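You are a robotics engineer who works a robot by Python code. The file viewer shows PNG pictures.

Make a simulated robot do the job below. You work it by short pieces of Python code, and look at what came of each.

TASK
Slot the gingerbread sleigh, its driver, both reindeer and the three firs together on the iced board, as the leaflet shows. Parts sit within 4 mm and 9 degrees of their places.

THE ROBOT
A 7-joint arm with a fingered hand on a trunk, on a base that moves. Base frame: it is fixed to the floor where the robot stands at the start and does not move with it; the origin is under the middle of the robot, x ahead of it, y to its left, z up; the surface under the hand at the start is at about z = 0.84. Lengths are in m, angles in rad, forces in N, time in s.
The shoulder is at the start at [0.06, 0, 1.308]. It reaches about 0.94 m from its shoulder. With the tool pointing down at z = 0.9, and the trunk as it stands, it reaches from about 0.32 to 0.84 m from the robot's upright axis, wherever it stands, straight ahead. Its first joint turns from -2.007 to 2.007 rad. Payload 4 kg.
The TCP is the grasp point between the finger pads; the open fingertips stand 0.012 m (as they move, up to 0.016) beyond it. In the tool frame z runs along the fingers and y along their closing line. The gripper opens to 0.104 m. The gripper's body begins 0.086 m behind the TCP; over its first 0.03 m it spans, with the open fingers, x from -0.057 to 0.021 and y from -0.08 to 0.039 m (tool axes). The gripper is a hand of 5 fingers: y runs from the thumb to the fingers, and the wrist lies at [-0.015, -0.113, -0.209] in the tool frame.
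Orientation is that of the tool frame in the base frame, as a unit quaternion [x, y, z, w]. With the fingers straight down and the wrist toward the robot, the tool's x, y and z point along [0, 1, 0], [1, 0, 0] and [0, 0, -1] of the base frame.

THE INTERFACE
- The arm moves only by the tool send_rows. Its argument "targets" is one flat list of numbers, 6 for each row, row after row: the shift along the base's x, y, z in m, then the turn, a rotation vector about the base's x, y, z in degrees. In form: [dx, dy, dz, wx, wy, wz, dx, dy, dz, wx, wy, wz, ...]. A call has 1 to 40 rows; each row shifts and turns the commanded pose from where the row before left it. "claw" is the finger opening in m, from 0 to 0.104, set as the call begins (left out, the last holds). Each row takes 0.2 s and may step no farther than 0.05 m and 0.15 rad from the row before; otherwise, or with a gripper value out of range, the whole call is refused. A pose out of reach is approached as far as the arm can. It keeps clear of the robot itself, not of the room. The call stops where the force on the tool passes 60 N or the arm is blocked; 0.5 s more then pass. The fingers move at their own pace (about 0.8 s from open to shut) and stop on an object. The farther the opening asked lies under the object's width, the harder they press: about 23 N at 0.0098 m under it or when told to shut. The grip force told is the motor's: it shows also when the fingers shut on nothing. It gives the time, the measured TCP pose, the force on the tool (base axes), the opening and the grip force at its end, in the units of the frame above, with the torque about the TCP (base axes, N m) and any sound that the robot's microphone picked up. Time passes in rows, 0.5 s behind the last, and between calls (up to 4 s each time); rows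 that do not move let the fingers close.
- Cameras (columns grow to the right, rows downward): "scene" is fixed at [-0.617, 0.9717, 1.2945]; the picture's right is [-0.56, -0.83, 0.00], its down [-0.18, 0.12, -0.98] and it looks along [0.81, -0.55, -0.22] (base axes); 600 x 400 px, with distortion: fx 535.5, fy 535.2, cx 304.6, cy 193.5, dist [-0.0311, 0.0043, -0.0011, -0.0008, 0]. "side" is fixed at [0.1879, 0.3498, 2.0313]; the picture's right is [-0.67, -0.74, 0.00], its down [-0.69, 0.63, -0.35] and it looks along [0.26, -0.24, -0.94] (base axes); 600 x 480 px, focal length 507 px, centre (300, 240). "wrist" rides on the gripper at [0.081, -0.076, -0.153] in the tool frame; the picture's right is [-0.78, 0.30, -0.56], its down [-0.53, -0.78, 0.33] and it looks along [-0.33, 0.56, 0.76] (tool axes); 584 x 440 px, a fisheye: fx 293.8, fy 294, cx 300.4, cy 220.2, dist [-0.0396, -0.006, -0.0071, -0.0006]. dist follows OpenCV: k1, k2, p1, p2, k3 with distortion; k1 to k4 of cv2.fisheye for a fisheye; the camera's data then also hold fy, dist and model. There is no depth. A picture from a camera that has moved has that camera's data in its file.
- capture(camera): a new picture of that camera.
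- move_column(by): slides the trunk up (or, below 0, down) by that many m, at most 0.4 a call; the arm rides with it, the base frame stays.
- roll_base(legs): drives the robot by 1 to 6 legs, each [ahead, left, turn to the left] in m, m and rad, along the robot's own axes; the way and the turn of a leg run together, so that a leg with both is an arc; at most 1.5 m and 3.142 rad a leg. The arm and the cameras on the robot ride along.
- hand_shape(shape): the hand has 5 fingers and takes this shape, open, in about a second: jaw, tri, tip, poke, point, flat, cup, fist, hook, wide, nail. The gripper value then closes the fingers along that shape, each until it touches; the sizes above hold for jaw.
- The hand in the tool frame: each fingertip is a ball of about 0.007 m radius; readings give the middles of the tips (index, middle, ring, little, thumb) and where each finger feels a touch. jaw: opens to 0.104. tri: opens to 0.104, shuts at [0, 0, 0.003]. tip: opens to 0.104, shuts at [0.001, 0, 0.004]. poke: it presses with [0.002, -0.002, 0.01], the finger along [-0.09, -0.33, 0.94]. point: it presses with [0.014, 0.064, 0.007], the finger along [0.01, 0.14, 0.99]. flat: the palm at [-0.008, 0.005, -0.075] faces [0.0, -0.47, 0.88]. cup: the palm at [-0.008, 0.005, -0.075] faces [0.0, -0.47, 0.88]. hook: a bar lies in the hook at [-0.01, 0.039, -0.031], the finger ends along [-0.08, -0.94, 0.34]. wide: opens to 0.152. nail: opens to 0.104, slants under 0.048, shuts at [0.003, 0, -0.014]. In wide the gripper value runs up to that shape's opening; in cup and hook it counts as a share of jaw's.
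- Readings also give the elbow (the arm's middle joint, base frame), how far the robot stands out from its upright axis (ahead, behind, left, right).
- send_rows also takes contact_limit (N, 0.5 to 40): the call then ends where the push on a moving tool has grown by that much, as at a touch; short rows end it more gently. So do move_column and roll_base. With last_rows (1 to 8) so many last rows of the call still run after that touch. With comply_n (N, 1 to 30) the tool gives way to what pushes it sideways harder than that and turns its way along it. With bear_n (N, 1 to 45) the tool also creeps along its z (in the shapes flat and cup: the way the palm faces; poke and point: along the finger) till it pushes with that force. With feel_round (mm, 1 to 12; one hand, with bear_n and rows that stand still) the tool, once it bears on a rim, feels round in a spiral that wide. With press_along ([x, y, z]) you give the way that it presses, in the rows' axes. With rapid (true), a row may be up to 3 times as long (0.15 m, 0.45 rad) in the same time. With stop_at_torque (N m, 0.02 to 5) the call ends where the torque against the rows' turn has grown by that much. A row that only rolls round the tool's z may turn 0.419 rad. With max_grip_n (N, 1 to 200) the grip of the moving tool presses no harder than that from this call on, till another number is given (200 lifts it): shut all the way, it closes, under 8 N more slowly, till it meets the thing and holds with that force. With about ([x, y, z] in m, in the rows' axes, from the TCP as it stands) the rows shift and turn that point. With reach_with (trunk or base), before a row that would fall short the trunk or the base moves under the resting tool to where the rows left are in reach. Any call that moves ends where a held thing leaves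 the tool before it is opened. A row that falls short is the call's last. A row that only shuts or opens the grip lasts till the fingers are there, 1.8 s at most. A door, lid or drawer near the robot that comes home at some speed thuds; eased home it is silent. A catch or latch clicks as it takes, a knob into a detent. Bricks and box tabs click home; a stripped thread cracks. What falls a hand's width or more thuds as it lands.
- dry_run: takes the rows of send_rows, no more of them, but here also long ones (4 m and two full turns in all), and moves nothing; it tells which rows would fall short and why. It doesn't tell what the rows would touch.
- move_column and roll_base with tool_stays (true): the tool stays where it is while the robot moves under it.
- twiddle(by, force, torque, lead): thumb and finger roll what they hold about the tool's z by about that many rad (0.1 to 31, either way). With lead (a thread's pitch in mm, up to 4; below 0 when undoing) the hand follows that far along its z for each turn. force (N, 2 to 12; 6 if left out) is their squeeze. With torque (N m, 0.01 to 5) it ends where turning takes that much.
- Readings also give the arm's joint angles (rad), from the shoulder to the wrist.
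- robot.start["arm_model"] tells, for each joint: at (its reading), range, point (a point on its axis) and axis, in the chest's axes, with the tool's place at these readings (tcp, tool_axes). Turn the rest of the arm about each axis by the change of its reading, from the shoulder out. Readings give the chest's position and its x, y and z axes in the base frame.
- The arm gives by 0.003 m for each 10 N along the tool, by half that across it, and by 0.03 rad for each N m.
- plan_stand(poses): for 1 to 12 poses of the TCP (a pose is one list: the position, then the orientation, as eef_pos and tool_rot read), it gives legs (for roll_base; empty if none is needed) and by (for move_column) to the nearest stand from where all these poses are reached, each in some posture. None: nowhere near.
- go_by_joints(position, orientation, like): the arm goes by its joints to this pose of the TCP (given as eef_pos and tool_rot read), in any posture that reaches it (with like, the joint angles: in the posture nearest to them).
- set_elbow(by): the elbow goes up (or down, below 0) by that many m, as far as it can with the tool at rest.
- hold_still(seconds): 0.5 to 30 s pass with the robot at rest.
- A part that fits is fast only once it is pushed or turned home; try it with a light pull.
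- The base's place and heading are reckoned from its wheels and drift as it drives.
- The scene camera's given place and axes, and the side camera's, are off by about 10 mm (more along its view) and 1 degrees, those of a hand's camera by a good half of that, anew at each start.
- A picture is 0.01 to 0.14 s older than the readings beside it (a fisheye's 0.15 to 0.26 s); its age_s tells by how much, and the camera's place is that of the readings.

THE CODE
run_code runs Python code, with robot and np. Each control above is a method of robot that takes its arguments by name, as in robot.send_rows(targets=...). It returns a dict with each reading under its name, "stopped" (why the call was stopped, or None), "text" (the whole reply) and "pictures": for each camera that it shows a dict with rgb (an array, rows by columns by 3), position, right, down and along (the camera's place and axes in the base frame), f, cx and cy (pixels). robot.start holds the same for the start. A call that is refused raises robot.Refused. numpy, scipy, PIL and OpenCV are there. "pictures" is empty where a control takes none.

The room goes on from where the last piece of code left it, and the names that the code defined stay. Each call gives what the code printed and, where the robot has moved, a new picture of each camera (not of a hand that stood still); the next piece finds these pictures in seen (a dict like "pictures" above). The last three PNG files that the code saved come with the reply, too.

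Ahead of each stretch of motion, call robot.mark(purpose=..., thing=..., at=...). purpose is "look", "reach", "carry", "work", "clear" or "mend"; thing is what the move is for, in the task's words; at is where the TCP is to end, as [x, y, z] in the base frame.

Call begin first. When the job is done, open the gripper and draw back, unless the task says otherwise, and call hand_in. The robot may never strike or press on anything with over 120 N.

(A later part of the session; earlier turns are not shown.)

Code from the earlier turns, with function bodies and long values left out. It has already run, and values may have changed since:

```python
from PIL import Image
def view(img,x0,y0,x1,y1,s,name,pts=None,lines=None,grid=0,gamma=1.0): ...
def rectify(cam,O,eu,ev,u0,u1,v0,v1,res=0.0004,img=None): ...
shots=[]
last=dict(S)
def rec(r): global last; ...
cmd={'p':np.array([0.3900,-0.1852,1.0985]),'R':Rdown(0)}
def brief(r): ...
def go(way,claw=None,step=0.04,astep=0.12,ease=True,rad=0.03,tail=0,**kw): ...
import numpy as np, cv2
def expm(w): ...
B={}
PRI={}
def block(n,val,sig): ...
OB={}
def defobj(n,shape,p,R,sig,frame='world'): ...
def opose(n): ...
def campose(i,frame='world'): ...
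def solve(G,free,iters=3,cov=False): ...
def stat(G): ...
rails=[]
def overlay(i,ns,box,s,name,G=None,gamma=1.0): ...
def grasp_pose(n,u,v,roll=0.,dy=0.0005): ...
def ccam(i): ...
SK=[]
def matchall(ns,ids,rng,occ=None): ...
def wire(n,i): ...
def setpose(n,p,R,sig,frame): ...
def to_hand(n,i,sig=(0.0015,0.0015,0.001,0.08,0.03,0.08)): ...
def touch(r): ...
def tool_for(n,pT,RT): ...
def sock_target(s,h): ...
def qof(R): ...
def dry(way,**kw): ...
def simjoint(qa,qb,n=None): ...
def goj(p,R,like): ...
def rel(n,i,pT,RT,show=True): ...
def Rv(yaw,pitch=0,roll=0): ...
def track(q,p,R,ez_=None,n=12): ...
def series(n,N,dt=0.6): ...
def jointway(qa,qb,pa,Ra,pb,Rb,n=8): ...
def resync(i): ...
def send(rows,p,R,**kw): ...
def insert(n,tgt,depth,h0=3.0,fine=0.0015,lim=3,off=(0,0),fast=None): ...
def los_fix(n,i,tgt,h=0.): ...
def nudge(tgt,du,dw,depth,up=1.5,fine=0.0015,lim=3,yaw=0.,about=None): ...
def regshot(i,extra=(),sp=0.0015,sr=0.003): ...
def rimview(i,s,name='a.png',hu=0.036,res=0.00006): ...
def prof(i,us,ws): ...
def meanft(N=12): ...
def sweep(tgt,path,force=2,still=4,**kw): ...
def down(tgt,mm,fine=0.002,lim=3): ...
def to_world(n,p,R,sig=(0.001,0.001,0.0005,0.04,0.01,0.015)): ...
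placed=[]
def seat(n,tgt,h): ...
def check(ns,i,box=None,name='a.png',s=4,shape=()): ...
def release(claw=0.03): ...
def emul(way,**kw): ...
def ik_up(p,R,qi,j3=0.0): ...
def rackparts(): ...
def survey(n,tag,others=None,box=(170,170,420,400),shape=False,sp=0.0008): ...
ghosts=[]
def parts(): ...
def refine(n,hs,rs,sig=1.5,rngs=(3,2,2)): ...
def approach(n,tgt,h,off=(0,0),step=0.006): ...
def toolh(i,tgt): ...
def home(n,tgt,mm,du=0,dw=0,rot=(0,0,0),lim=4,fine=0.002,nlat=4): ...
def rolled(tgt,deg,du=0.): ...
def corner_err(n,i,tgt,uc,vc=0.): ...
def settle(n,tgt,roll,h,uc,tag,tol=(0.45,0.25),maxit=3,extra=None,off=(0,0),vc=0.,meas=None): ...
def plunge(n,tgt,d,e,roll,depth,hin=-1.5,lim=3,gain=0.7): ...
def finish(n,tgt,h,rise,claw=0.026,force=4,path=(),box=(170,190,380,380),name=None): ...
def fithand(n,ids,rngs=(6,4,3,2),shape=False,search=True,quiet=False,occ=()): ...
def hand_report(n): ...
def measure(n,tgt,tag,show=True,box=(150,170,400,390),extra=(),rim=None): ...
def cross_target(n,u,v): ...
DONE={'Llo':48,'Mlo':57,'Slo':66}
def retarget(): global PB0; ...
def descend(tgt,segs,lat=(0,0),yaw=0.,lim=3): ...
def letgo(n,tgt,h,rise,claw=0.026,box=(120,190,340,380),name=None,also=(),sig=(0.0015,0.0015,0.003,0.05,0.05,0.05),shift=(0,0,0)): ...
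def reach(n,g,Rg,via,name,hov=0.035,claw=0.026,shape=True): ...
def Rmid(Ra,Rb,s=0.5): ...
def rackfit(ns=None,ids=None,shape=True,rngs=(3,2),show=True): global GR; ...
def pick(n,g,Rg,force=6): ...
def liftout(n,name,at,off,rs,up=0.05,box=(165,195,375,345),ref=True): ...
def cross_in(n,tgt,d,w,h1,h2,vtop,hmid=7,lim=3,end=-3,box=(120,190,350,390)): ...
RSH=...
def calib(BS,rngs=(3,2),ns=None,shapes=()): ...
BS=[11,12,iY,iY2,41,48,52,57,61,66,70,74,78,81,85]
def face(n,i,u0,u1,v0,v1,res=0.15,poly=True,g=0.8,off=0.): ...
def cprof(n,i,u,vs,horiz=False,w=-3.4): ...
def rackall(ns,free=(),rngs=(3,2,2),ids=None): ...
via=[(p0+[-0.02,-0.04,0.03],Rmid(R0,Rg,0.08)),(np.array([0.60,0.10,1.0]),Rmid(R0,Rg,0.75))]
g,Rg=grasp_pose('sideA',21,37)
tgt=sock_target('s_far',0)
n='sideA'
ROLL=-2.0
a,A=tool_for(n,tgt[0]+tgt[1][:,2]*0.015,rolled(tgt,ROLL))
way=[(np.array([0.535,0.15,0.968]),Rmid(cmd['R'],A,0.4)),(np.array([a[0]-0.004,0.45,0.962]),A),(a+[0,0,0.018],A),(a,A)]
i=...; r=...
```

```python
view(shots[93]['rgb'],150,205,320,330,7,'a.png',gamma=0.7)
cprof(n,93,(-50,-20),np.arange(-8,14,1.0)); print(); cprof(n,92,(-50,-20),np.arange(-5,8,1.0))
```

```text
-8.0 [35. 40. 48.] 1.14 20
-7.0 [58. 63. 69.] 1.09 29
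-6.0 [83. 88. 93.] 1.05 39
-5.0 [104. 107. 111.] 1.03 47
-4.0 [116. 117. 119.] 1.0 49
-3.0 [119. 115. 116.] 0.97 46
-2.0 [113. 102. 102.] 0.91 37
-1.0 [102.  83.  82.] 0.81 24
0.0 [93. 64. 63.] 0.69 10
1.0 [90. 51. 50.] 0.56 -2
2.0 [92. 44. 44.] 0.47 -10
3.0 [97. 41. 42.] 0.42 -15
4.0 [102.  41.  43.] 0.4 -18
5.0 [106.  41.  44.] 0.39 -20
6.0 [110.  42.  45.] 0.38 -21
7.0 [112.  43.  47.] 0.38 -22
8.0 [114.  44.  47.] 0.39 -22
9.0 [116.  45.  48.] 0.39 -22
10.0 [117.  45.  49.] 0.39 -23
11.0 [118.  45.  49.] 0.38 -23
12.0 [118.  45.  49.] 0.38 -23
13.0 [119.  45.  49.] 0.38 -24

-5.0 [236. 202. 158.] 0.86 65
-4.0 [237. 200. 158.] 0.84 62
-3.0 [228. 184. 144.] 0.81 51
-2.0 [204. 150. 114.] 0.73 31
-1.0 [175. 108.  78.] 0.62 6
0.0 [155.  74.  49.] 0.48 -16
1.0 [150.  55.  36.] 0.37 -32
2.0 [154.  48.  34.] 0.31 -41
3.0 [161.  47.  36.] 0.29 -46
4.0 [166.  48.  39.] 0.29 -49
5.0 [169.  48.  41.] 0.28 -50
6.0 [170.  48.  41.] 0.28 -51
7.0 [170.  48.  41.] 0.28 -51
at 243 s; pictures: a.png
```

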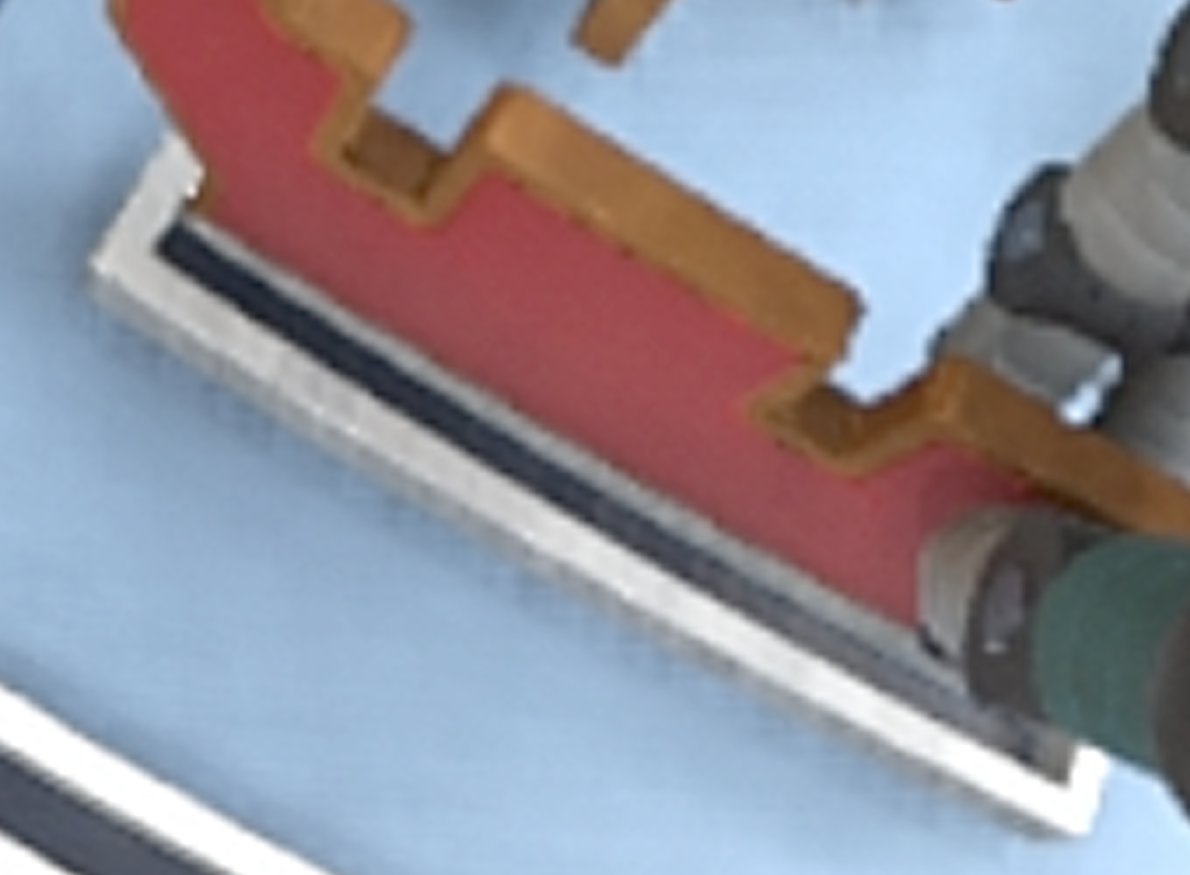

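```python
s=open('vis.py').read()
a0=s.index("            if col=='red':"); a1=s.index("            m=K==4; val[m]")
s=s[:a0]+"""            if col=='red':
                m=K==1; rr=(pr[m][...,1]-pr[m][...,2])/pr[m][...,0]; sc[m]=np.maximum(gaussian_filter1d(70/(1+np.exp(-(rr-0.135)/0.03)),1.5,axis=1,order=1)/st,0); ci=np.roll(pr[m],8,1); val[m]=(np.roll(rr,8,1)<0.09)&(ci[...,0]>40)&(ci[...,0]>1.7*ci[...,1])
            if col!='green':
                thin=(S['wd']<2.5)&(K==0); ci=np.roll(pr[thin],9,1); val[thin]=iscol(ci,col)|ginger(ci)|((ci[...,0]>1.7*ci[...,1])&(col=='red'))
"""+s[a1:]
old="    if col not in('wood','white','board'): ok&="
new="    if col in('red','blue','yellow'): ok&=(K!=1)|(S['wd']>1.8)\n    elif col not in('wood','white','board'): ok&="
assert old in s; s=s.replace(old,new); open('vis.py','w').write(s); exec(s)
block('ice:red',[2.1,0.1,2.5,0.5],[0.5,0.1,1e-3,1e-3])
def refine2(n,hs,rs,free=(),rngs=(3,2,2),twins=()):
    sh='sh:'+OB[n]['shape']; gh=[]
    for i in hs:
        fithand(n,[i],quiet=True); m='%s_%d'%(n,i); defobj(m,OB[n]['shape'],*opose(n),PRI['po:'+n][1],'tool'); gh.append((m,i)); ghosts.append(m)
    for rng in rngs:
        G=[q for m,i in gh for q in matchall([m],[i],rng,occ=[m])]+matchall([n+'_r']+list(twins),rs,rng,occ=[m for m in rackparts()]+rails+[n+'_r'])
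        solve(G,[sh,'po:'+n+'_r']+['po:'+m for m in twins]+['po:'+m for m,i in gh]+list(free),3)
    print(stat(G)); print(B[sh].reshape(-1,2).round(1).tolist(),{f:B[f].round(2) for f in free})
    for m,i in gh: setpose(n,*opose(m),PRI['po:'+n][1],'tool'); hand_report(n)
    for m,i in gh: del OB[m]
    return G
sg=PRI['sh:side'][1].reshape(-1,2); sg[7:25,0]=0.3
G=refine2('sideA',[92,93],[0,3,4,49,51,58,60,82,84,90],['ice:red'],twins=['sideB'])
G=fithand(n,[93],rngs=(2,),search=False,occ=placed+SK); GB=regshot(93,placed); resync(93); d,w=rel(n,93,*tgt); print(corner_err(n,93,tgt,-60),corner_err(n,93,tgt,60))
overlay(93,[n,'s_far'],(150,150,330,330),6,'a.png',G+GB,gamma=0.8)
print(opose('sideA_r')[0],opose('sideB')[0],[ (m,opose(m)[0][2].round(4)) for m in ghosts if m in OB])
```

```text
sideA_92@92:413/497 0.13 sideA_93@93:385/489 0.20 sideA_r@0:119/152 0.16 sideB@0:109/146 0.13 sideA_r@3:131/167 0.16 sideB@3:116/152 0.15 sideA_r@4:175/210 0.20 sideB@4:114/128 0.13 sideA_r@49:34/34 0.32 sideB@49:287/348 0.22 sideA_r@51:110/137 0.37 sideB@51:220/269 0.22 sideA_r@58:328/354 0.13 sideB@58:186/193 0.18 sideA_r@60:215/229 0.10 sideB@60:87/91 0.14 sideB@82:87/88 0.14 sideA_r@84:54/62 0.21 sideB@84:182/220 0.10 sideA_r@90:261/282 0.19
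[[-60.2, -0.0], [59.9, -0.0], [59.3, 10.9], [75.5, 22.8], [79.7, 50.5], [66.2, 54.1], [58.8, 48.1], [50.9, 47.9], [49.6, 45.9], [49.8, 29.7], [40.4, 29.8], [40.6, 45.8], [39.0, 47.7], [6.0, 47.9], [4.4, 46.7], [4.6, 29.7], [-4.5, 29.4], [-4.3, 46.7], [-6.0, 47.9], [-39.0, 47.7], [-40.7, 46.4], [-40.7, 29.5], [-49.6, 29.6], [-49.3, 45.6], [-51.0, 47.6], [-58.4, 47.9], [-64.3, 70.1], [-79.7, 70.3], [-73.6, 28.8], [-59.4, 11.0]] {'ice:red': array([2.74, 0.38, 2.5 , 0.5 ])}
sideA in tool [19.9 -2.5 40.5] turned [-2.6 -1.5  0.1] pinch at [21.1  0.7 35.8]
sideA in tool [18.6 -1.5 41.5] turned [-0.9 -3.1  0.1] pinch at [20.9  0.8 36.3]
sideA in tool [18.6 -1.5 41.5] turned [-0.9 -3.1  0.1] pinch at [20.9  0.8 36.3]
    sideA@93:383/489 0.20
REL sideA offset u,w,v mm [ 0.09  2.46 11.28] rot deg [ 1.72 -3.74 -0.29]
[0.21702436 2.82806953 7.36705986] [-0.04010107  2.09399273 15.18403632]
[ 0.58758679 -0.04649795  0.84536011] [ 0.68211696 -0.14121165  0.84555856] [('Mlo_r', np.float64(0.8455)), ('Slo_r', np.float64(0.8453)), ('Lup_r', np.float64(0.8455)), ('Mup_r', np.float64(0.8454)), ('Sup_r', np.float64(0.8455)), ('sideA_r', np.float64(0.8454))]
at 243 s; pictures: a.png
```

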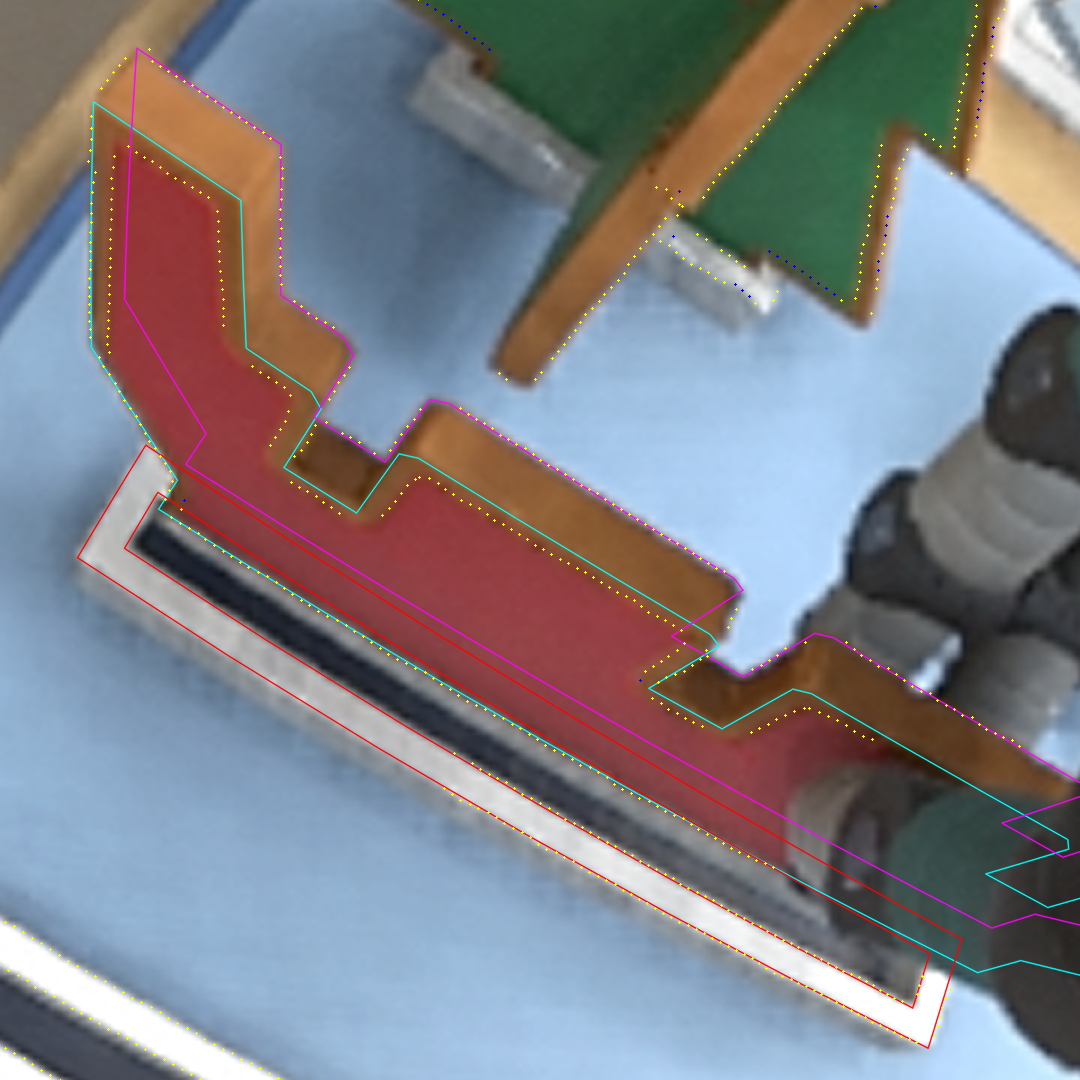

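```python
BS+= [89,93]; calib(BS); 
for s_ in('s_far','s_near'): print(s_,((opose(s_)[0]-opose('board')[0])@opose('board')[1]*1000).round(2),np.degrees(B['po:'+s_][3:]).round(2),B['len:skside'])
tgt=sock_target('s_far',0)
G=fithand(n,[93],rngs=(2,),search=False,occ=placed+SK); GB=regshot(93,placed); resync(93); d,w=rel(n,93,*tgt)
i,d,w,e=settle(n,tgt,-1.7,6.0,-60,n+'_near'); print(corner_err(n,i,tgt,-60),corner_err(n,i,tgt,60))
overlay(i,[n,'s_far'],(150,150,330,330),6,'a.png',gamma=0.8)
```

```text
mount [-0.88  1.57  0.22  5.01 -1.29 -5.06] board [0.6317 0.4632 0.8623] [-0.06  0.01  0.6 ] [4.36 4.3  0.31] median 0.1
   Llo [-0.46 -0.37  0.2 ] [0.14 0.17 0.16]
   Mlo [-0.48  0.04  0.57] [ 0.15  0.12 -0.41]
   Slo [ 0.25  0.39 -0.07] [0.37 0.08 0.53]
   Lup [-0.52  0.6   0.97] [ 0.18 -0.05  0.3 ]
   Mup [-0.67 -0.09  1.27] [-0.05  0.18  1.1 ]
   Sup [ 0.22 -0.03 -0.34] [-0.43  0.6   1.95]
s_far [-90.53 -90.36  -0.  ] [-0.  0. -0.] [61.09178329]
s_near [ -90.56 -150.58    0.  ] [ 0.  0. -0.] [61.09178329]
sideA in tool [18.8 -1.5 41.3] turned [-0.9 -3.1  0.1] pinch at [21.   0.8 36.1]
    sideA@93:384/489 0.20
REL sideA offset u,w,v mm [ 0.02  2.46 11.25] rot deg [ 1.69 -3.77 -0.28]
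t 244.4 pos [0.5369, 0.5243, 0.912] err [ 0.3 -1.   2.9] rot err [-0.38 -0.01  0.17] F [-0.6, -0.2, -0.1] T [0.0, 0.0, 0.02] gap 0.0013 grip 5.8 | stopped: None
     ['touch: [[0.008, 0.0017, 0.004], [-0.009, 0.0033, 0.0037], -, -, [-0.0003, -0.0045, 0.0025]]', "joints allow a turn about the tool's z of: [1.571, -2.618]"]
sideA in tool [19.2 -2.5 41.2] turned [-1.9 -2.   2. ] pinch at [20.8  0.5 36.4]
    sideA@94:390/492 0.21
    board fit 1467 0.14 [ 0.5 -0.3 -0.2 -0.1  0.7 -1. ] tool [21.61  0.76 48.92]
REL sideA offset u,w,v mm [ 1.36 -1.59  8.19] rot deg [-1.   -0.9   2.15]
   corner [ 1.36 -3.84  7.27]
t 245.8 pos [0.5365, 0.5246, 0.9102] err [ 0.3 -0.2  0.4] rot err [ 0.16 -0.21 -0.42] F [-0.1, 0.0, -0.5] T [-0.01, -0.01, -0.01] gap 0.0013 grip 5.7 | stopped: None
     ['touch: [[0.0078, 0.0026, 0.0043], [-0.0091, 0.0028, 0.0043], -, -, [0.0, -0.0039, 0.0031]]', "joints allow a turn about the tool's z of: [1.571, -2.618]"]
sideA in tool [19.2 -2.5 41.4] turned [-2.  -1.9  2. ] pinch at [20.8  0.4 36.7]
    sideA@95:386/485 0.21
    board fit 1427 0.16 [ 0.4 -0.   0.3  0.6 -1.2  0.5] tool [20.84  1.13 48.07]
REL sideA offset u,w,v mm [ 0.26 -0.15  7.22] rot deg [-0.88 -0.54 -0.43]
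   corner [0.26 0.3  6.65]
t 247.0 pos [0.5362, 0.5258, 0.9096] err [-0.1  1.1  0.7] rot err [-0.12 -0.03 -0.06] F [0.1, -0.6, -0.2] T [-0.01, -0.01, 0.04] gap 0.002 grip 6.1 | stopped: None
     ['touch: [[0.0084, 0.0025, 0.0045], [-0.0082, 0.0031, 0.0039], -, -, [0.0007, -0.0034, 0.0026]]', "joints allow a turn about the tool's z of: [1.571, -2.618]"]
sideA in tool [19.4 -1.8 41.4] turned [-1.8 -2.2  0.6] pinch at [21.1  0.4 36.5]
    sideA@96:387/488 0.23
    board fit 1447 0.14 [-0.6 -0.9 -0.1  1.6  0.2 -0.7] tool [20.79  0.14 46.71]
REL sideA offset u,w,v mm [ 0.02 -0.56  5.93] rot deg [-0.8  -0.81 -1.82]
   corner [0.02 1.34 5.07]
[0.05996134 1.33960184 5.07211119] [-0.01261574 -2.4638557   6.78877501]
at 247 s; pictures: scene, wrist, side, a.png
```

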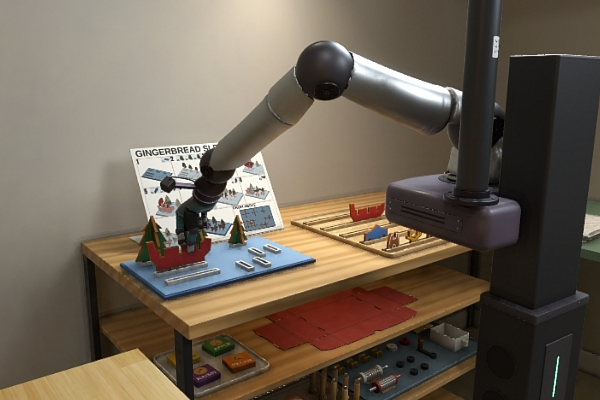

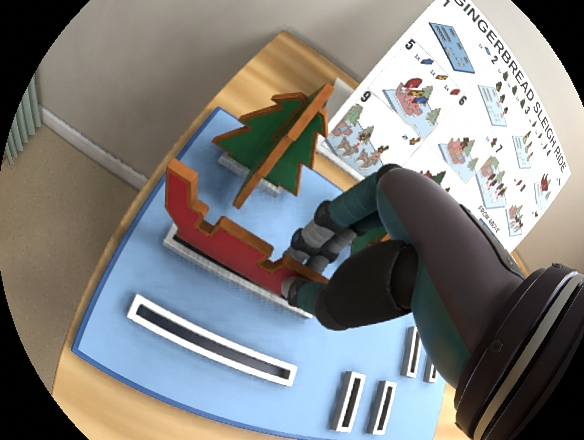

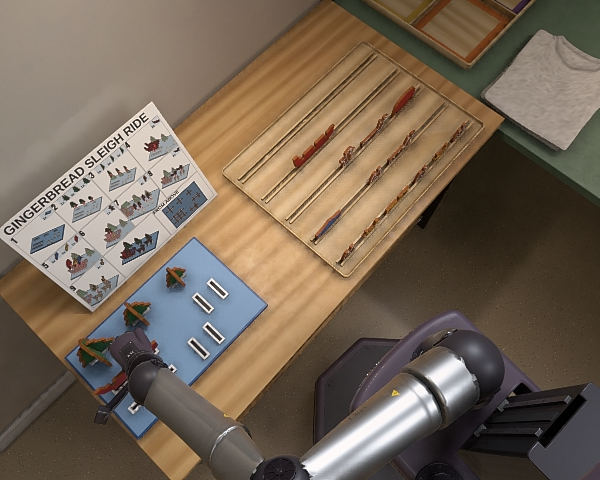

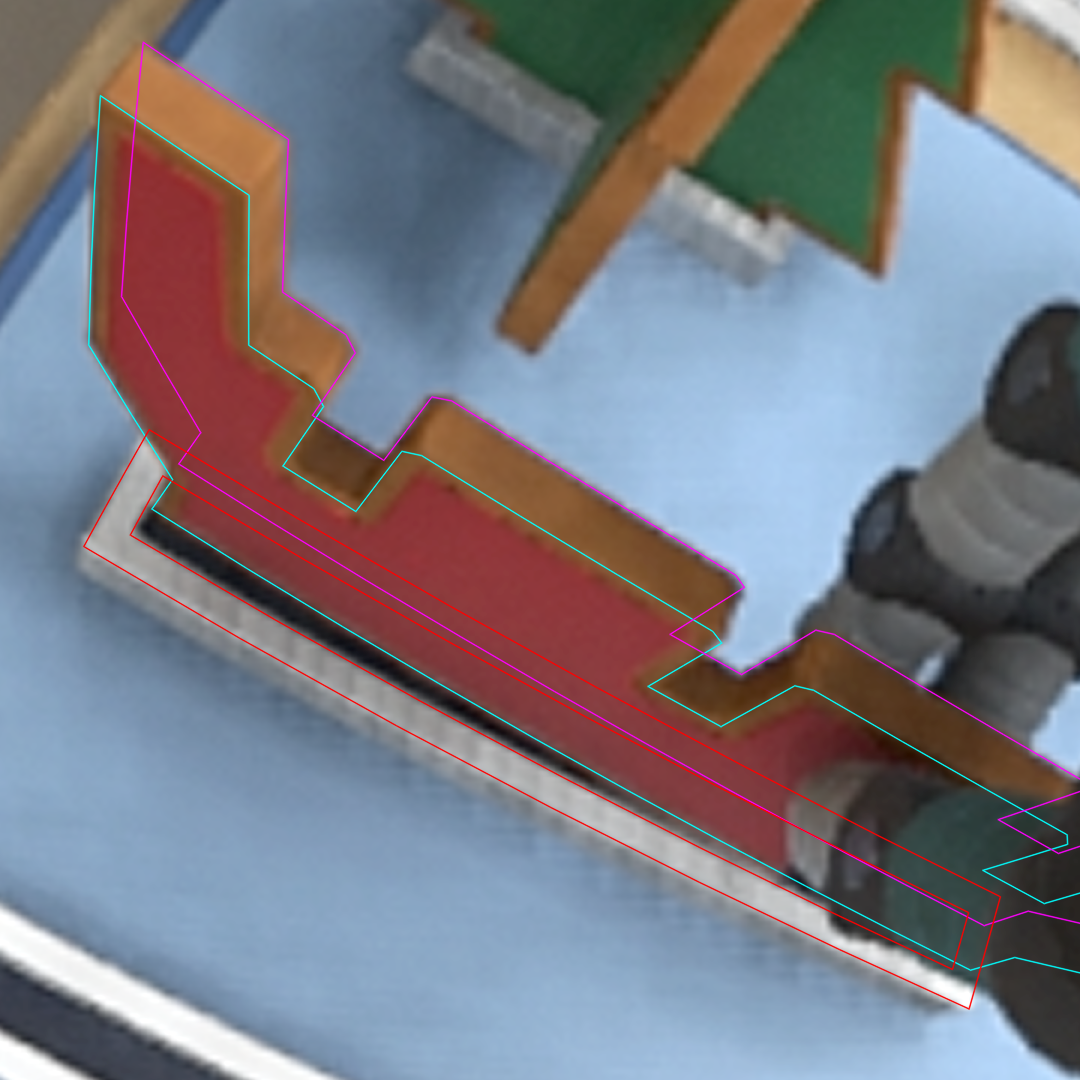

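```python
def plunge2(n,tgt,d,w,roll,depth,hin=-1.5,lim=3,gain=0.85,pre=1.5,uc=0.,off=(0,0)):
    """correct shift, yaw and roll in two rows while sinking by pre; then down to hin; then on to depth while levelling"""
    RT=tgt[1]; z=RT[:,2]; p=cmd['p'].copy(); R=cmd['R'].copy(); c=p+R@opose(n)[0]; rows=[]
    def add(sh,wv):
        nonlocal p,R,c
        s2=sh+(expm(wv)-np.eye(3))@(p-c); c=c+sh; p=p+s2; R=expm(wv)@R; rows.append(list(s2)+list(np.degrees(wv)))
    lat=-gain*RT@np.array([d[0]-off[0],d[1]-off[1],0])/1000; wv=gain*RT@np.radians([0,roll-w[1],-w[2]])
    for j in range(2): add(lat/2-z*pre/2000,wv/2)
    L=d[2]-pre-hin; k=int(np.ceil(L/1.2))
    for j in range(k): add(-z*L/1000/k,np.zeros(3))
    L=depth+hin; k=int(np.ceil(L/1.8)); m=min(k,3)
    for j in range(k): add(-z*L/1000/k,-RT[:,1]*np.radians(roll)/m if j<m else np.zeros(3))
    z0=last['eef_pos'][2]; r=send(rows,p,R,contact_limit=lim); hh=d[2]-1000*(z0-r['eef_pos'][2]); print('   now at about h',round(hh,1)); return r,hh
r,hh=plunge2(n,tgt,d,w,-1.5,12,hin=-0.5,pre=0.5)
i,d,w=measure(n,tgt,n+'_in',extra=placed,box=(130,150,350,370)); print(corner_err(n,i,tgt,-60),corner_err(n,i,tgt,60))
```

```text
t 249.8 pos [0.5387, 0.5243, 0.9049] err [0. 0. 0.] rot err [-1.28 -0.14  0.19] F [-0.1, -0.3, 1.1] T [0.03, -0.02, -0.01] gap 0.0022 grip 6.4 | stopped: stopped in row 9: the force on the tool changed by as much as was asked; the commanded pose now lies on the row's line, as far along as the tool got
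     ['touch: [[0.0082, 0.0026, 0.0038], [-0.009, 0.0019, 0.0038], -, -, [0.0001, -0.0047, 0.003]]', "joints allow a turn about the tool's z of: [1.571, -2.618]", "stopped in row 9: the force on the tool changed by as much as was asked; the commanded pose now lies on the row's line, as far along as the tool got"]
   now at about h 1.5
sideA in tool [20.2 -1.9 40.3] turned [-1.3 -1.3  0.5] pinch at [21.2  0.9 35.7]
    sideA@97:392/489 0.18
    board fit 1426 0.14 [0.3 0.4 0.3 1.6 0.2 0.4] tool [20.28  2.07 42.39]
REL sideA offset u,w,v mm [-0.98  0.62  2.64] rot deg [-0.29 -0.13 -0.12]
[-0.98141987  0.74127792  2.50269162] [-0.98197018  0.49607029  2.77082419]
at 250 s; pictures: scene, wrist, side, a.png
```

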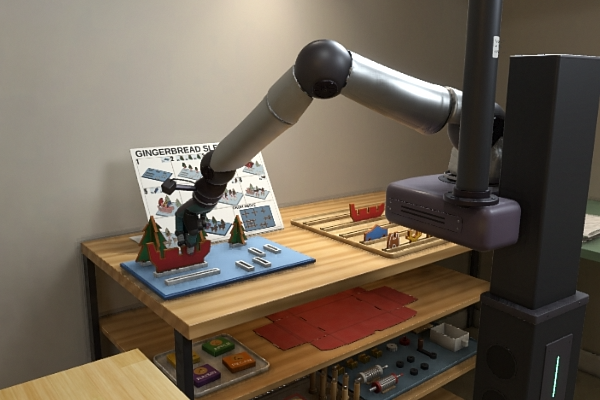

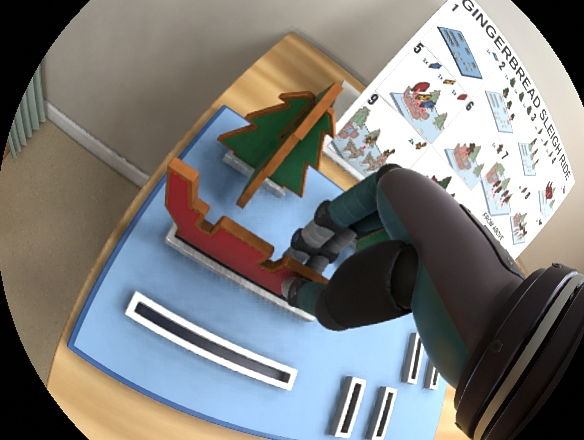

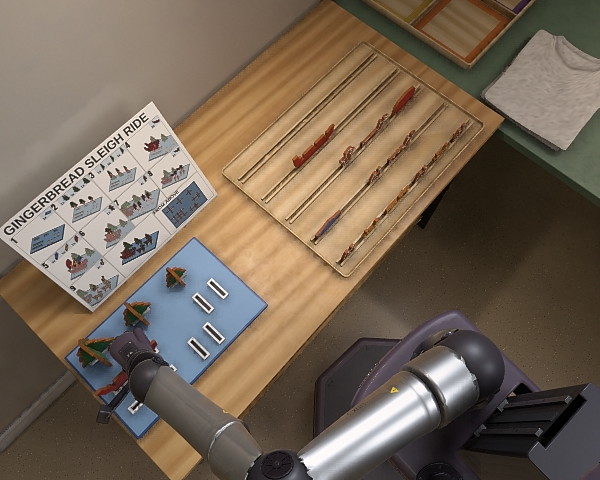

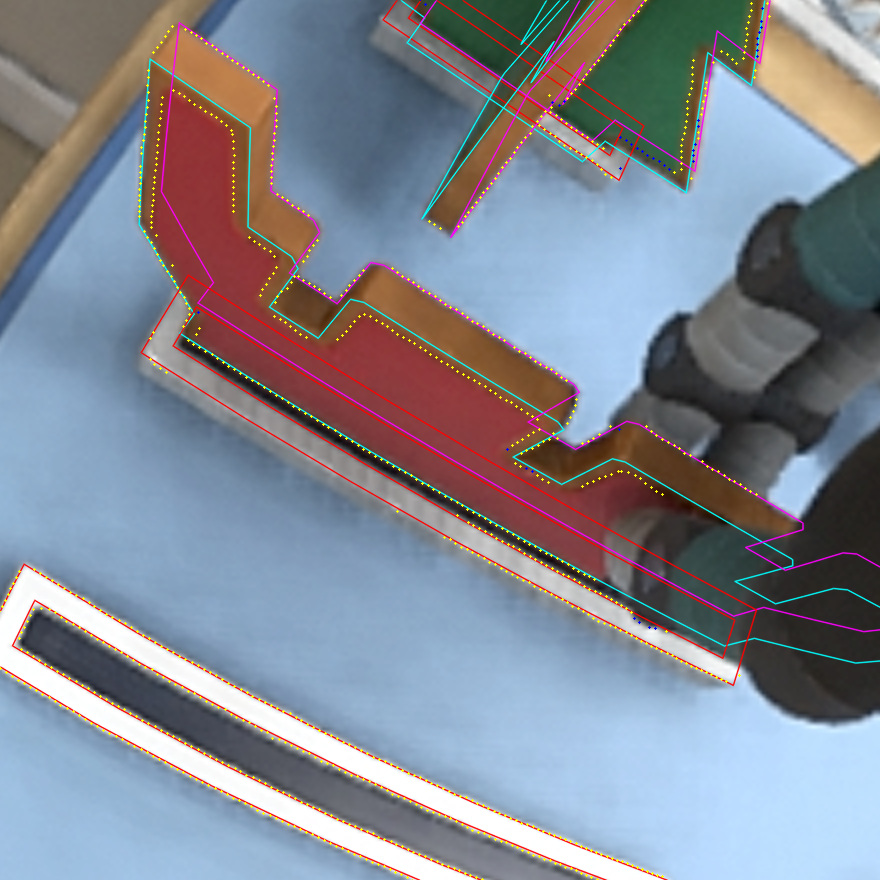

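```python
a=rimview(97,'s_far',name=None,hu=0.07,res=0.00012); b=rimview(97,'s_near',name=None,hu=0.07,res=0.00012); Image.fromarray(np.vstack([a,b])).save('a.png')
p,R=opose('s_far'); c=ccam(97)
for u0,u1 in((-55,-35),(-25,-5),(0,15)):
    ws=np.arange(-11,3,0.5); a=rectify(c,p,R[:,0],R[:,1],u0/1000,u1/1000,-0.011,0.003,0.0005).astype(float).mean(1)[::-1]
    print(u0,u1,[(float(w_+0.5),int(x[1])) for w_,x in zip(ws,a)])
print((campose(97)[0]-p)@R*1000)
```

```text
-55 -35 [(-10.5, 111), (-10.0, 111), (-9.5, 117), (-9.0, 132), (-8.5, 141), (-8.0, 134), (-7.5, 125), (-7.0, 122), (-6.5, 122), (-6.0, 122), (-5.5, 122), (-5.0, 118), (-4.5, 100), (-4.0, 64), (-3.5, 29), (-3.0, 14), (-2.5, 16), (-2.0, 27), (-1.5, 41), (-1.0, 47), (-0.5, 44), (0.0, 40), (0.5, 38), (1.0, 38), (1.5, 39), (2.0, 39), (2.5, 40), (3.0, 40)]
-25 -5 [(-10.5, 105), (-10.0, 105), (-9.5, 111), (-9.0, 126), (-8.5, 139), (-8.0, 139), (-7.5, 133), (-7.0, 130), (-6.5, 130), (-6.0, 131), (-5.5, 132), (-5.0, 128), (-4.5, 105), (-4.0, 64), (-3.5, 28), (-3.0, 14), (-2.5, 17), (-2.0, 30), (-1.5, 44), (-1.0, 49), (-0.5, 45), (0.0, 41), (0.5, 40), (1.0, 40), (1.5, 40), (2.0, 41), (2.5, 42), (3.0, 42)]
0 15 [(-10.5, 115), (-10.0, 115), (-9.5, 123), (-9.0, 146), (-8.5, 168), (-8.0, 176), (-7.5, 175), (-7.0, 172), (-6.5, 172), (-6.0, 174), (-5.5, 176), (-5.0, 169), (-4.5, 136), (-4.0, 85), (-3.5, 40), (-3.0, 20), (-2.5, 23), (-2.0, 36), (-1.5, 47), (-1.0, 50), (-0.5, 47), (0.0, 44), (0.5, 43), (1.0, 43), (1.5, 43), (2.0, 44), (2.5, 44), (3.0, 44)]
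[-56.07263655 -76.76898563 196.00518996]
at 250 s; pictures: a.png
```

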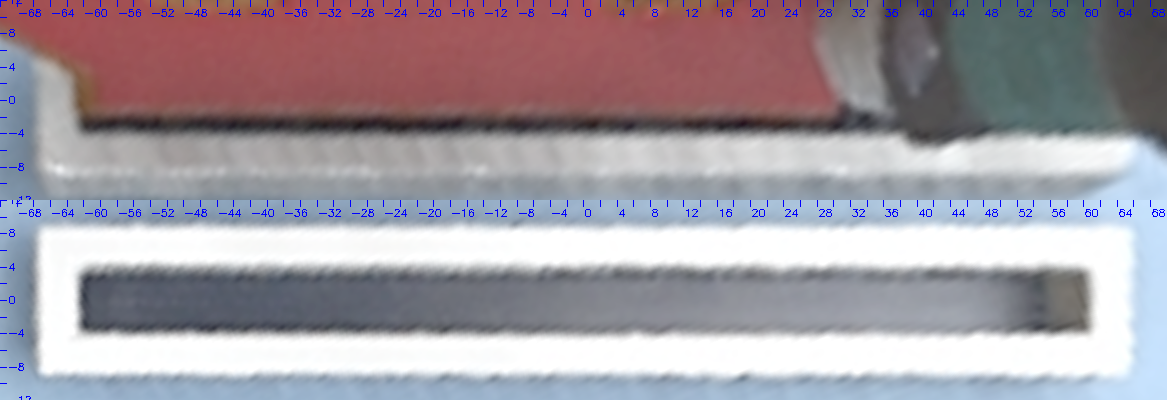

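```python
z0=last['eef_pos'][2]
r=sweep(tgt,[(0.9,-2.2,0,5)],force=1.5,still=3); print('sank',1000*(z0-r['eef_pos'][2]))
i,d,w=measure(n,tgt,n+'_in',extra=placed,box=(130,150,350,370)); print(corner_err(n,i,tgt,-60),corner_err(n,i,tgt,60))
rimview(i,'s_far',name='b.png',hu=0.07,res=0.00012);
```

```text
t 252.1 pos [0.5356, 0.5237, 0.903] err [0. 0. 0.] rot err [-0.11 -0.11 -0.04] F [0.3, -0.8, -0.5] T [0.03, 0.0, 0.01] gap 0.0016 grip 5.4 | stopped: None
     ['mean force: [0.25, 0.16, -0.21]', 'touch: [[0.0089, 0.0031, 0.0046], [-0.0068, 0.0031, 0.0042], -, -, [0.0005, -0.0039, 0.003]]', "joints allow a turn about the tool's z of: [1.571, -2.618]"]
sank 1.9000000000000128
sideA in tool [20.  -0.6 41.2] turned [-0.1 -1.9  0.7] pinch at [21.5  0.2 36.4]
    sideA@98:312/404 0.17
    board fit 1430 0.15 [-0.2 -0.2  0.5  1.4 -0.1  1.8] tool [21.18 -0.03 40.76]
REL sideA offset u,w,v mm [ 0.09 -0.19  0.08] rot deg [ 0.86 -0.76  0.08]
[ 0.09345255 -0.26595936 -0.71597452] [ 0.08284674 -0.1167584   0.87227794]
at 253 s; pictures: scene, wrist, side, a.png, b.png
```

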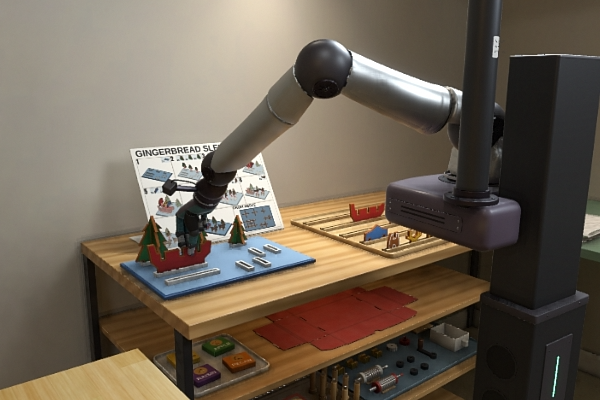

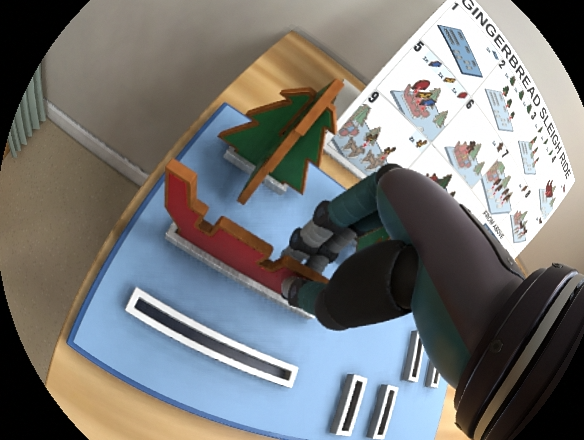

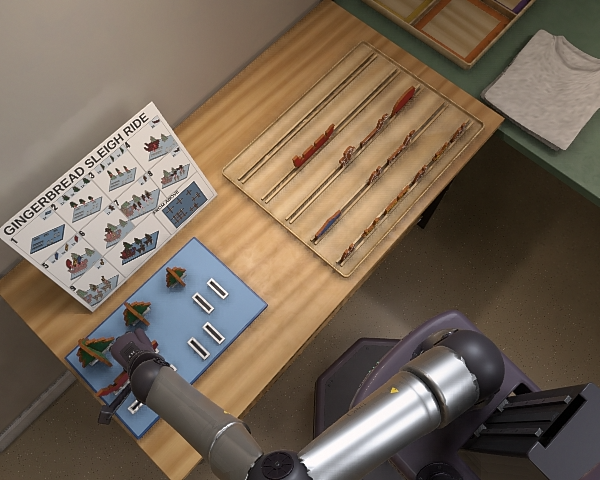

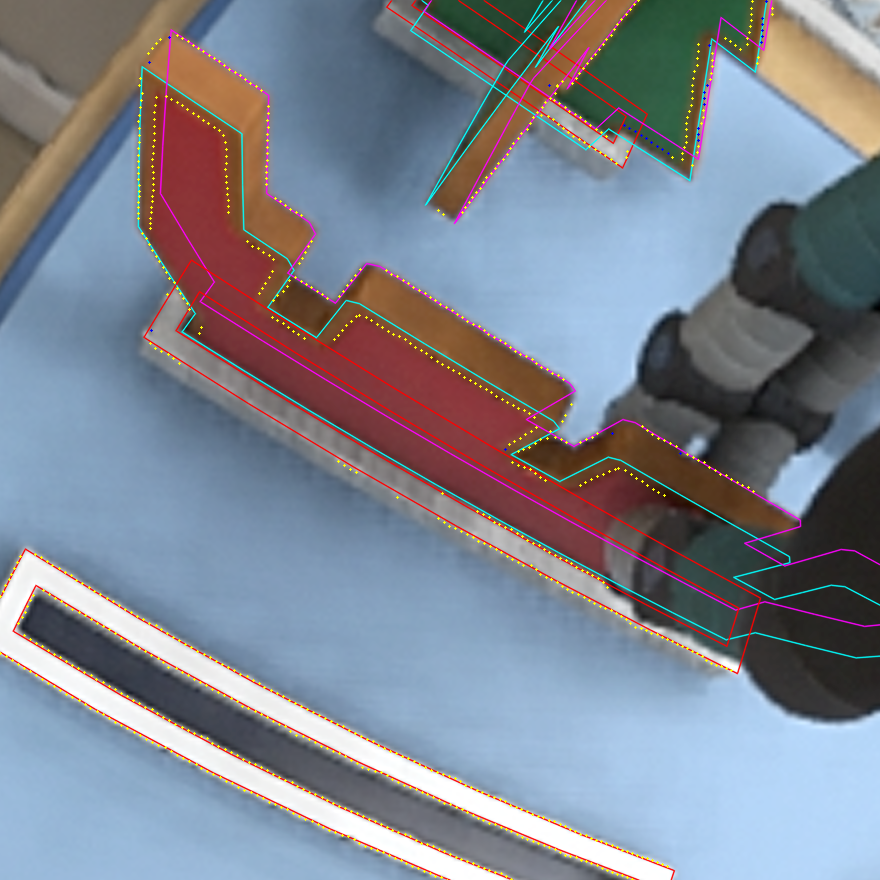

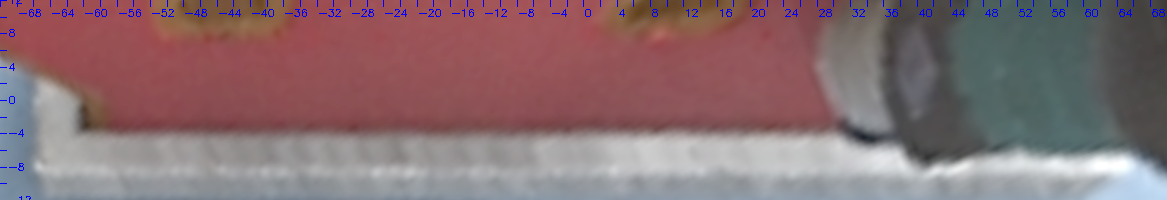

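```python
z0=last['eef_pos'][2]
r=home(n,tgt,11,rot=(-0.5,0.6,0),lim=3); print('down',1000*(z0-r['eef_pos'][2]))
```

```text
t 254.5 pos [0.5378, 0.5246, 0.8944] err [0. 0. 0.] rot err [ 0.21 -0.06 -0.02] F [0.2, -0.6, 1.6] T [-0.02, 0.02, -0.02] gap 0.0024 grip 5.5 | stopped: stopped in row 6: the force on the tool changed by as much as was asked; the commanded pose now lies on the row's line, as far along as the tool got
     ['touch: [[0.008, 0.0018, 0.0033], [-0.0081, 0.0013, 0.0039], -, -, [0.0004, -0.0051, 0.0033]]', "joints allow a turn about the tool's z of: [1.571, -2.618]", "stopped in row 6: the force on the tool changed by as much as was asked; the commanded pose now lies on the row's line, as far along as the tool got"]
down 8.500000000000064
at 255 s; pictures: scene, wrist, side
```

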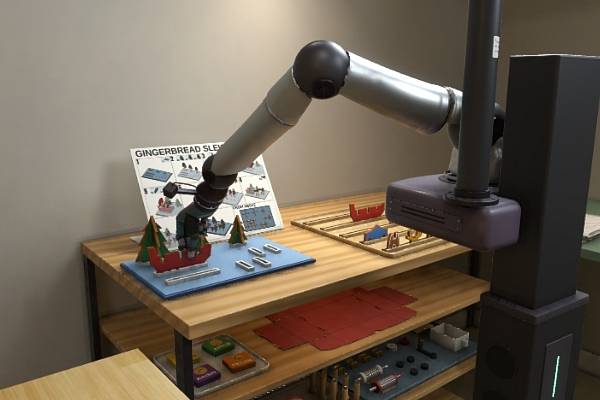

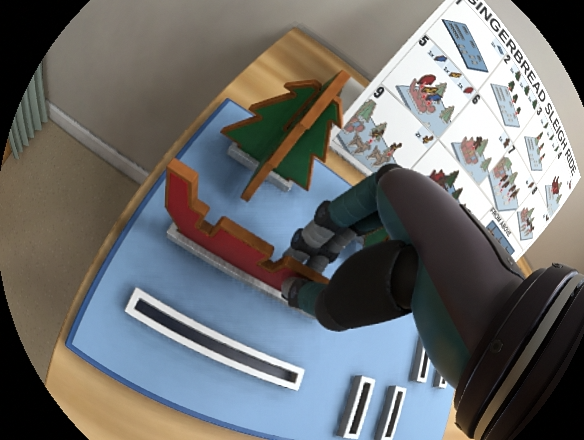

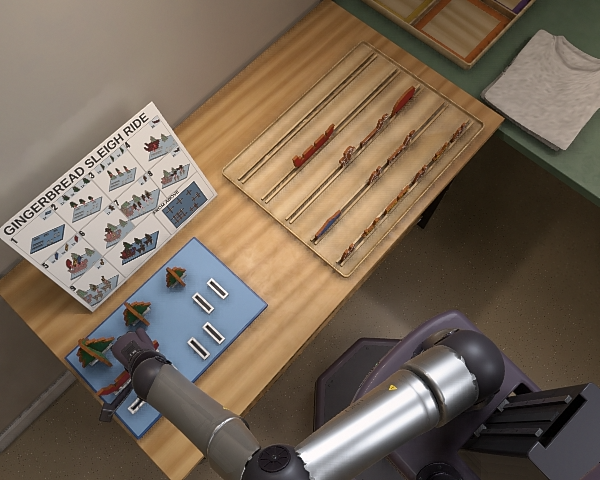

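```python
i=finish(n,tgt,-8.3,0.05,box=(130,150,380,380),name='sleigh side (first)'); DONE[n]=i; BS.append(i)
```

```text
t 255.4 pos [0.5362, 0.524, 0.8943] err [0. 0. 0.] rot err [ 0.21 -0.23 -0.02] F [0.5, -0.2, 4.2] T [-0.03, 0.0, -0.02] gap 0.0023 grip 5.8 | stopped: None
     ['mean force: [0.01, -0.43, 1.86]', 'touch: [[0.0081, 0.0017, 0.0037], [-0.0077, 0.0026, 0.0034], -, -, [0.0004, -0.0047, 0.0036]]', "joints allow a turn about the tool's z of: [1.571, -2.618]"]
   sank 0.1
t 257.9 pos [0.5366, 0.5243, 0.8942] err [ 0.4  0.3 -0.1] rot err [ 0.21 -0.06 -0.02] F [-0.9, -0.2, 0.0] T [0.02, -0.02, 0.01] gap 0.0257 grip 0.0 | stopped: None
     ['mean force: [-0.04, -0.26, 0.27]', "joints allow a turn about the tool's z of: [1.571, -2.618]"]
t 259.0 pos [0.5363, 0.5227, 0.9434] err [ 0.1 -1.3 -0.9] rot err [ 0.21 -0.06 -0.02] F [-0.2, 0.3, -0.8] T [0.01, 0.03, -0.01] gap 0.0257 grip 0.0 | stopped: None
     ["joints allow a turn about the tool's z of: [1.571, -2.618]"]
PLACED sideA offset [0.09 0.01 0.3 ] rot [0.25 0.08 0.  ]
     sideA@99:231/253 0.14
at 260 s; pictures: scene, wrist, side, a.png
```

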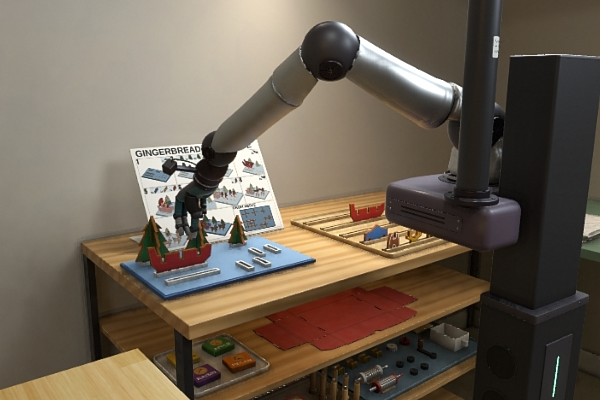

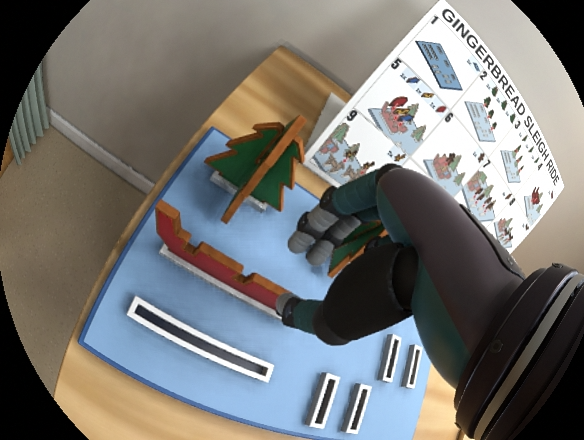

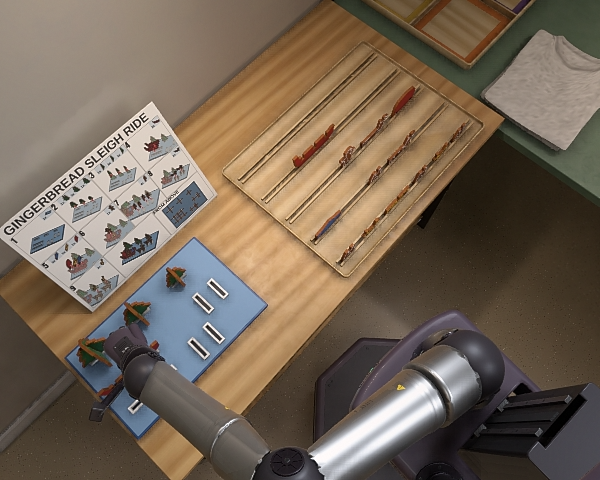

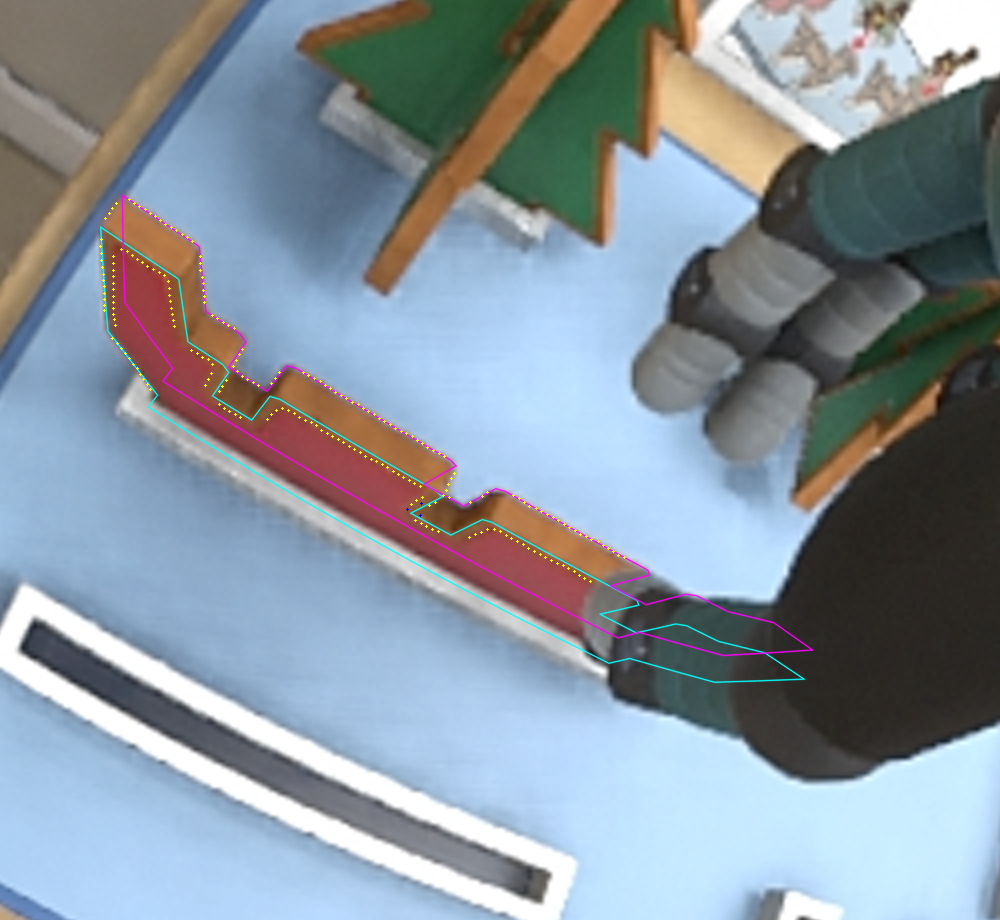

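```python
n='sideB'; g,Rg=grasp_pose(n,-21,37)
via=[(np.array([0.535,0.44,0.975]),None),(np.array([0.56,0.18,0.98]),Rg)]
i=reach(n,g,Rg,via,'sleigh side (second)',shape=False); print(i)
```

```text
emul end [ 0.78  1.2   0.53  1.31 -0.25  0.2  -0.56] lo [-1.4  0.6 -0.8  1.3 -0.3 -0.1 -0.6] hi [0.8 1.2 0.5 2.  0.7 0.4 0.4]
dry: every row is in reach
t 264.6 pos [0.6802, -0.1193, 0.9177] err [-0.1  1.  -3.9] rot err [-0.15 -0.17 -0.13] F [1.0, 0.6, -0.2] T [0.0, 0.01, 0.0] gap 0.0261 grip 0.1 | stopped: None
     ["joints allow a turn about the tool's z of: [2.618, -1.396]"]
[0.784, 1.127, 0.545, 1.347, -0.279, 0.223, -0.503]
sideB@100:175/223 0.16 blue@100:14/17 0.37 [ 0.3 -0.6 -0.8 -0.2  0.  -0.5]
sideB [ 0.6821 -0.1409  0.8456] [0.24 0.08 0.13]
[[-60.2, -0.0], [59.9, -0.0], [59.3, 10.9], [75.5, 22.8], [79.7, 50.5], [66.2, 54.1], [58.8, 48.1], [50.9, 47.9], [49.6, 45.9], [49.8, 29.7], [40.4, 29.8], [40.6, 45.8], [39.0, 47.7], [6.0, 47.9], [4.4, 46.7], [4.6, 29.7], [-4.5, 29.4], [-4.3, 46.7], [-6.0, 47.9], [-39.0, 47.7], [-40.7, 46.4], [-40.7, 29.5], [-49.6, 29.6], [-49.3, 45.6], [-51.0, 47.6], [-58.4, 47.9], [-64.3, 70.1], [-79.7, 70.3], [-73.6, 28.8], [-59.4, 11.0]]
100
at 265 s; pictures: scene, wrist, side, a.png
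```

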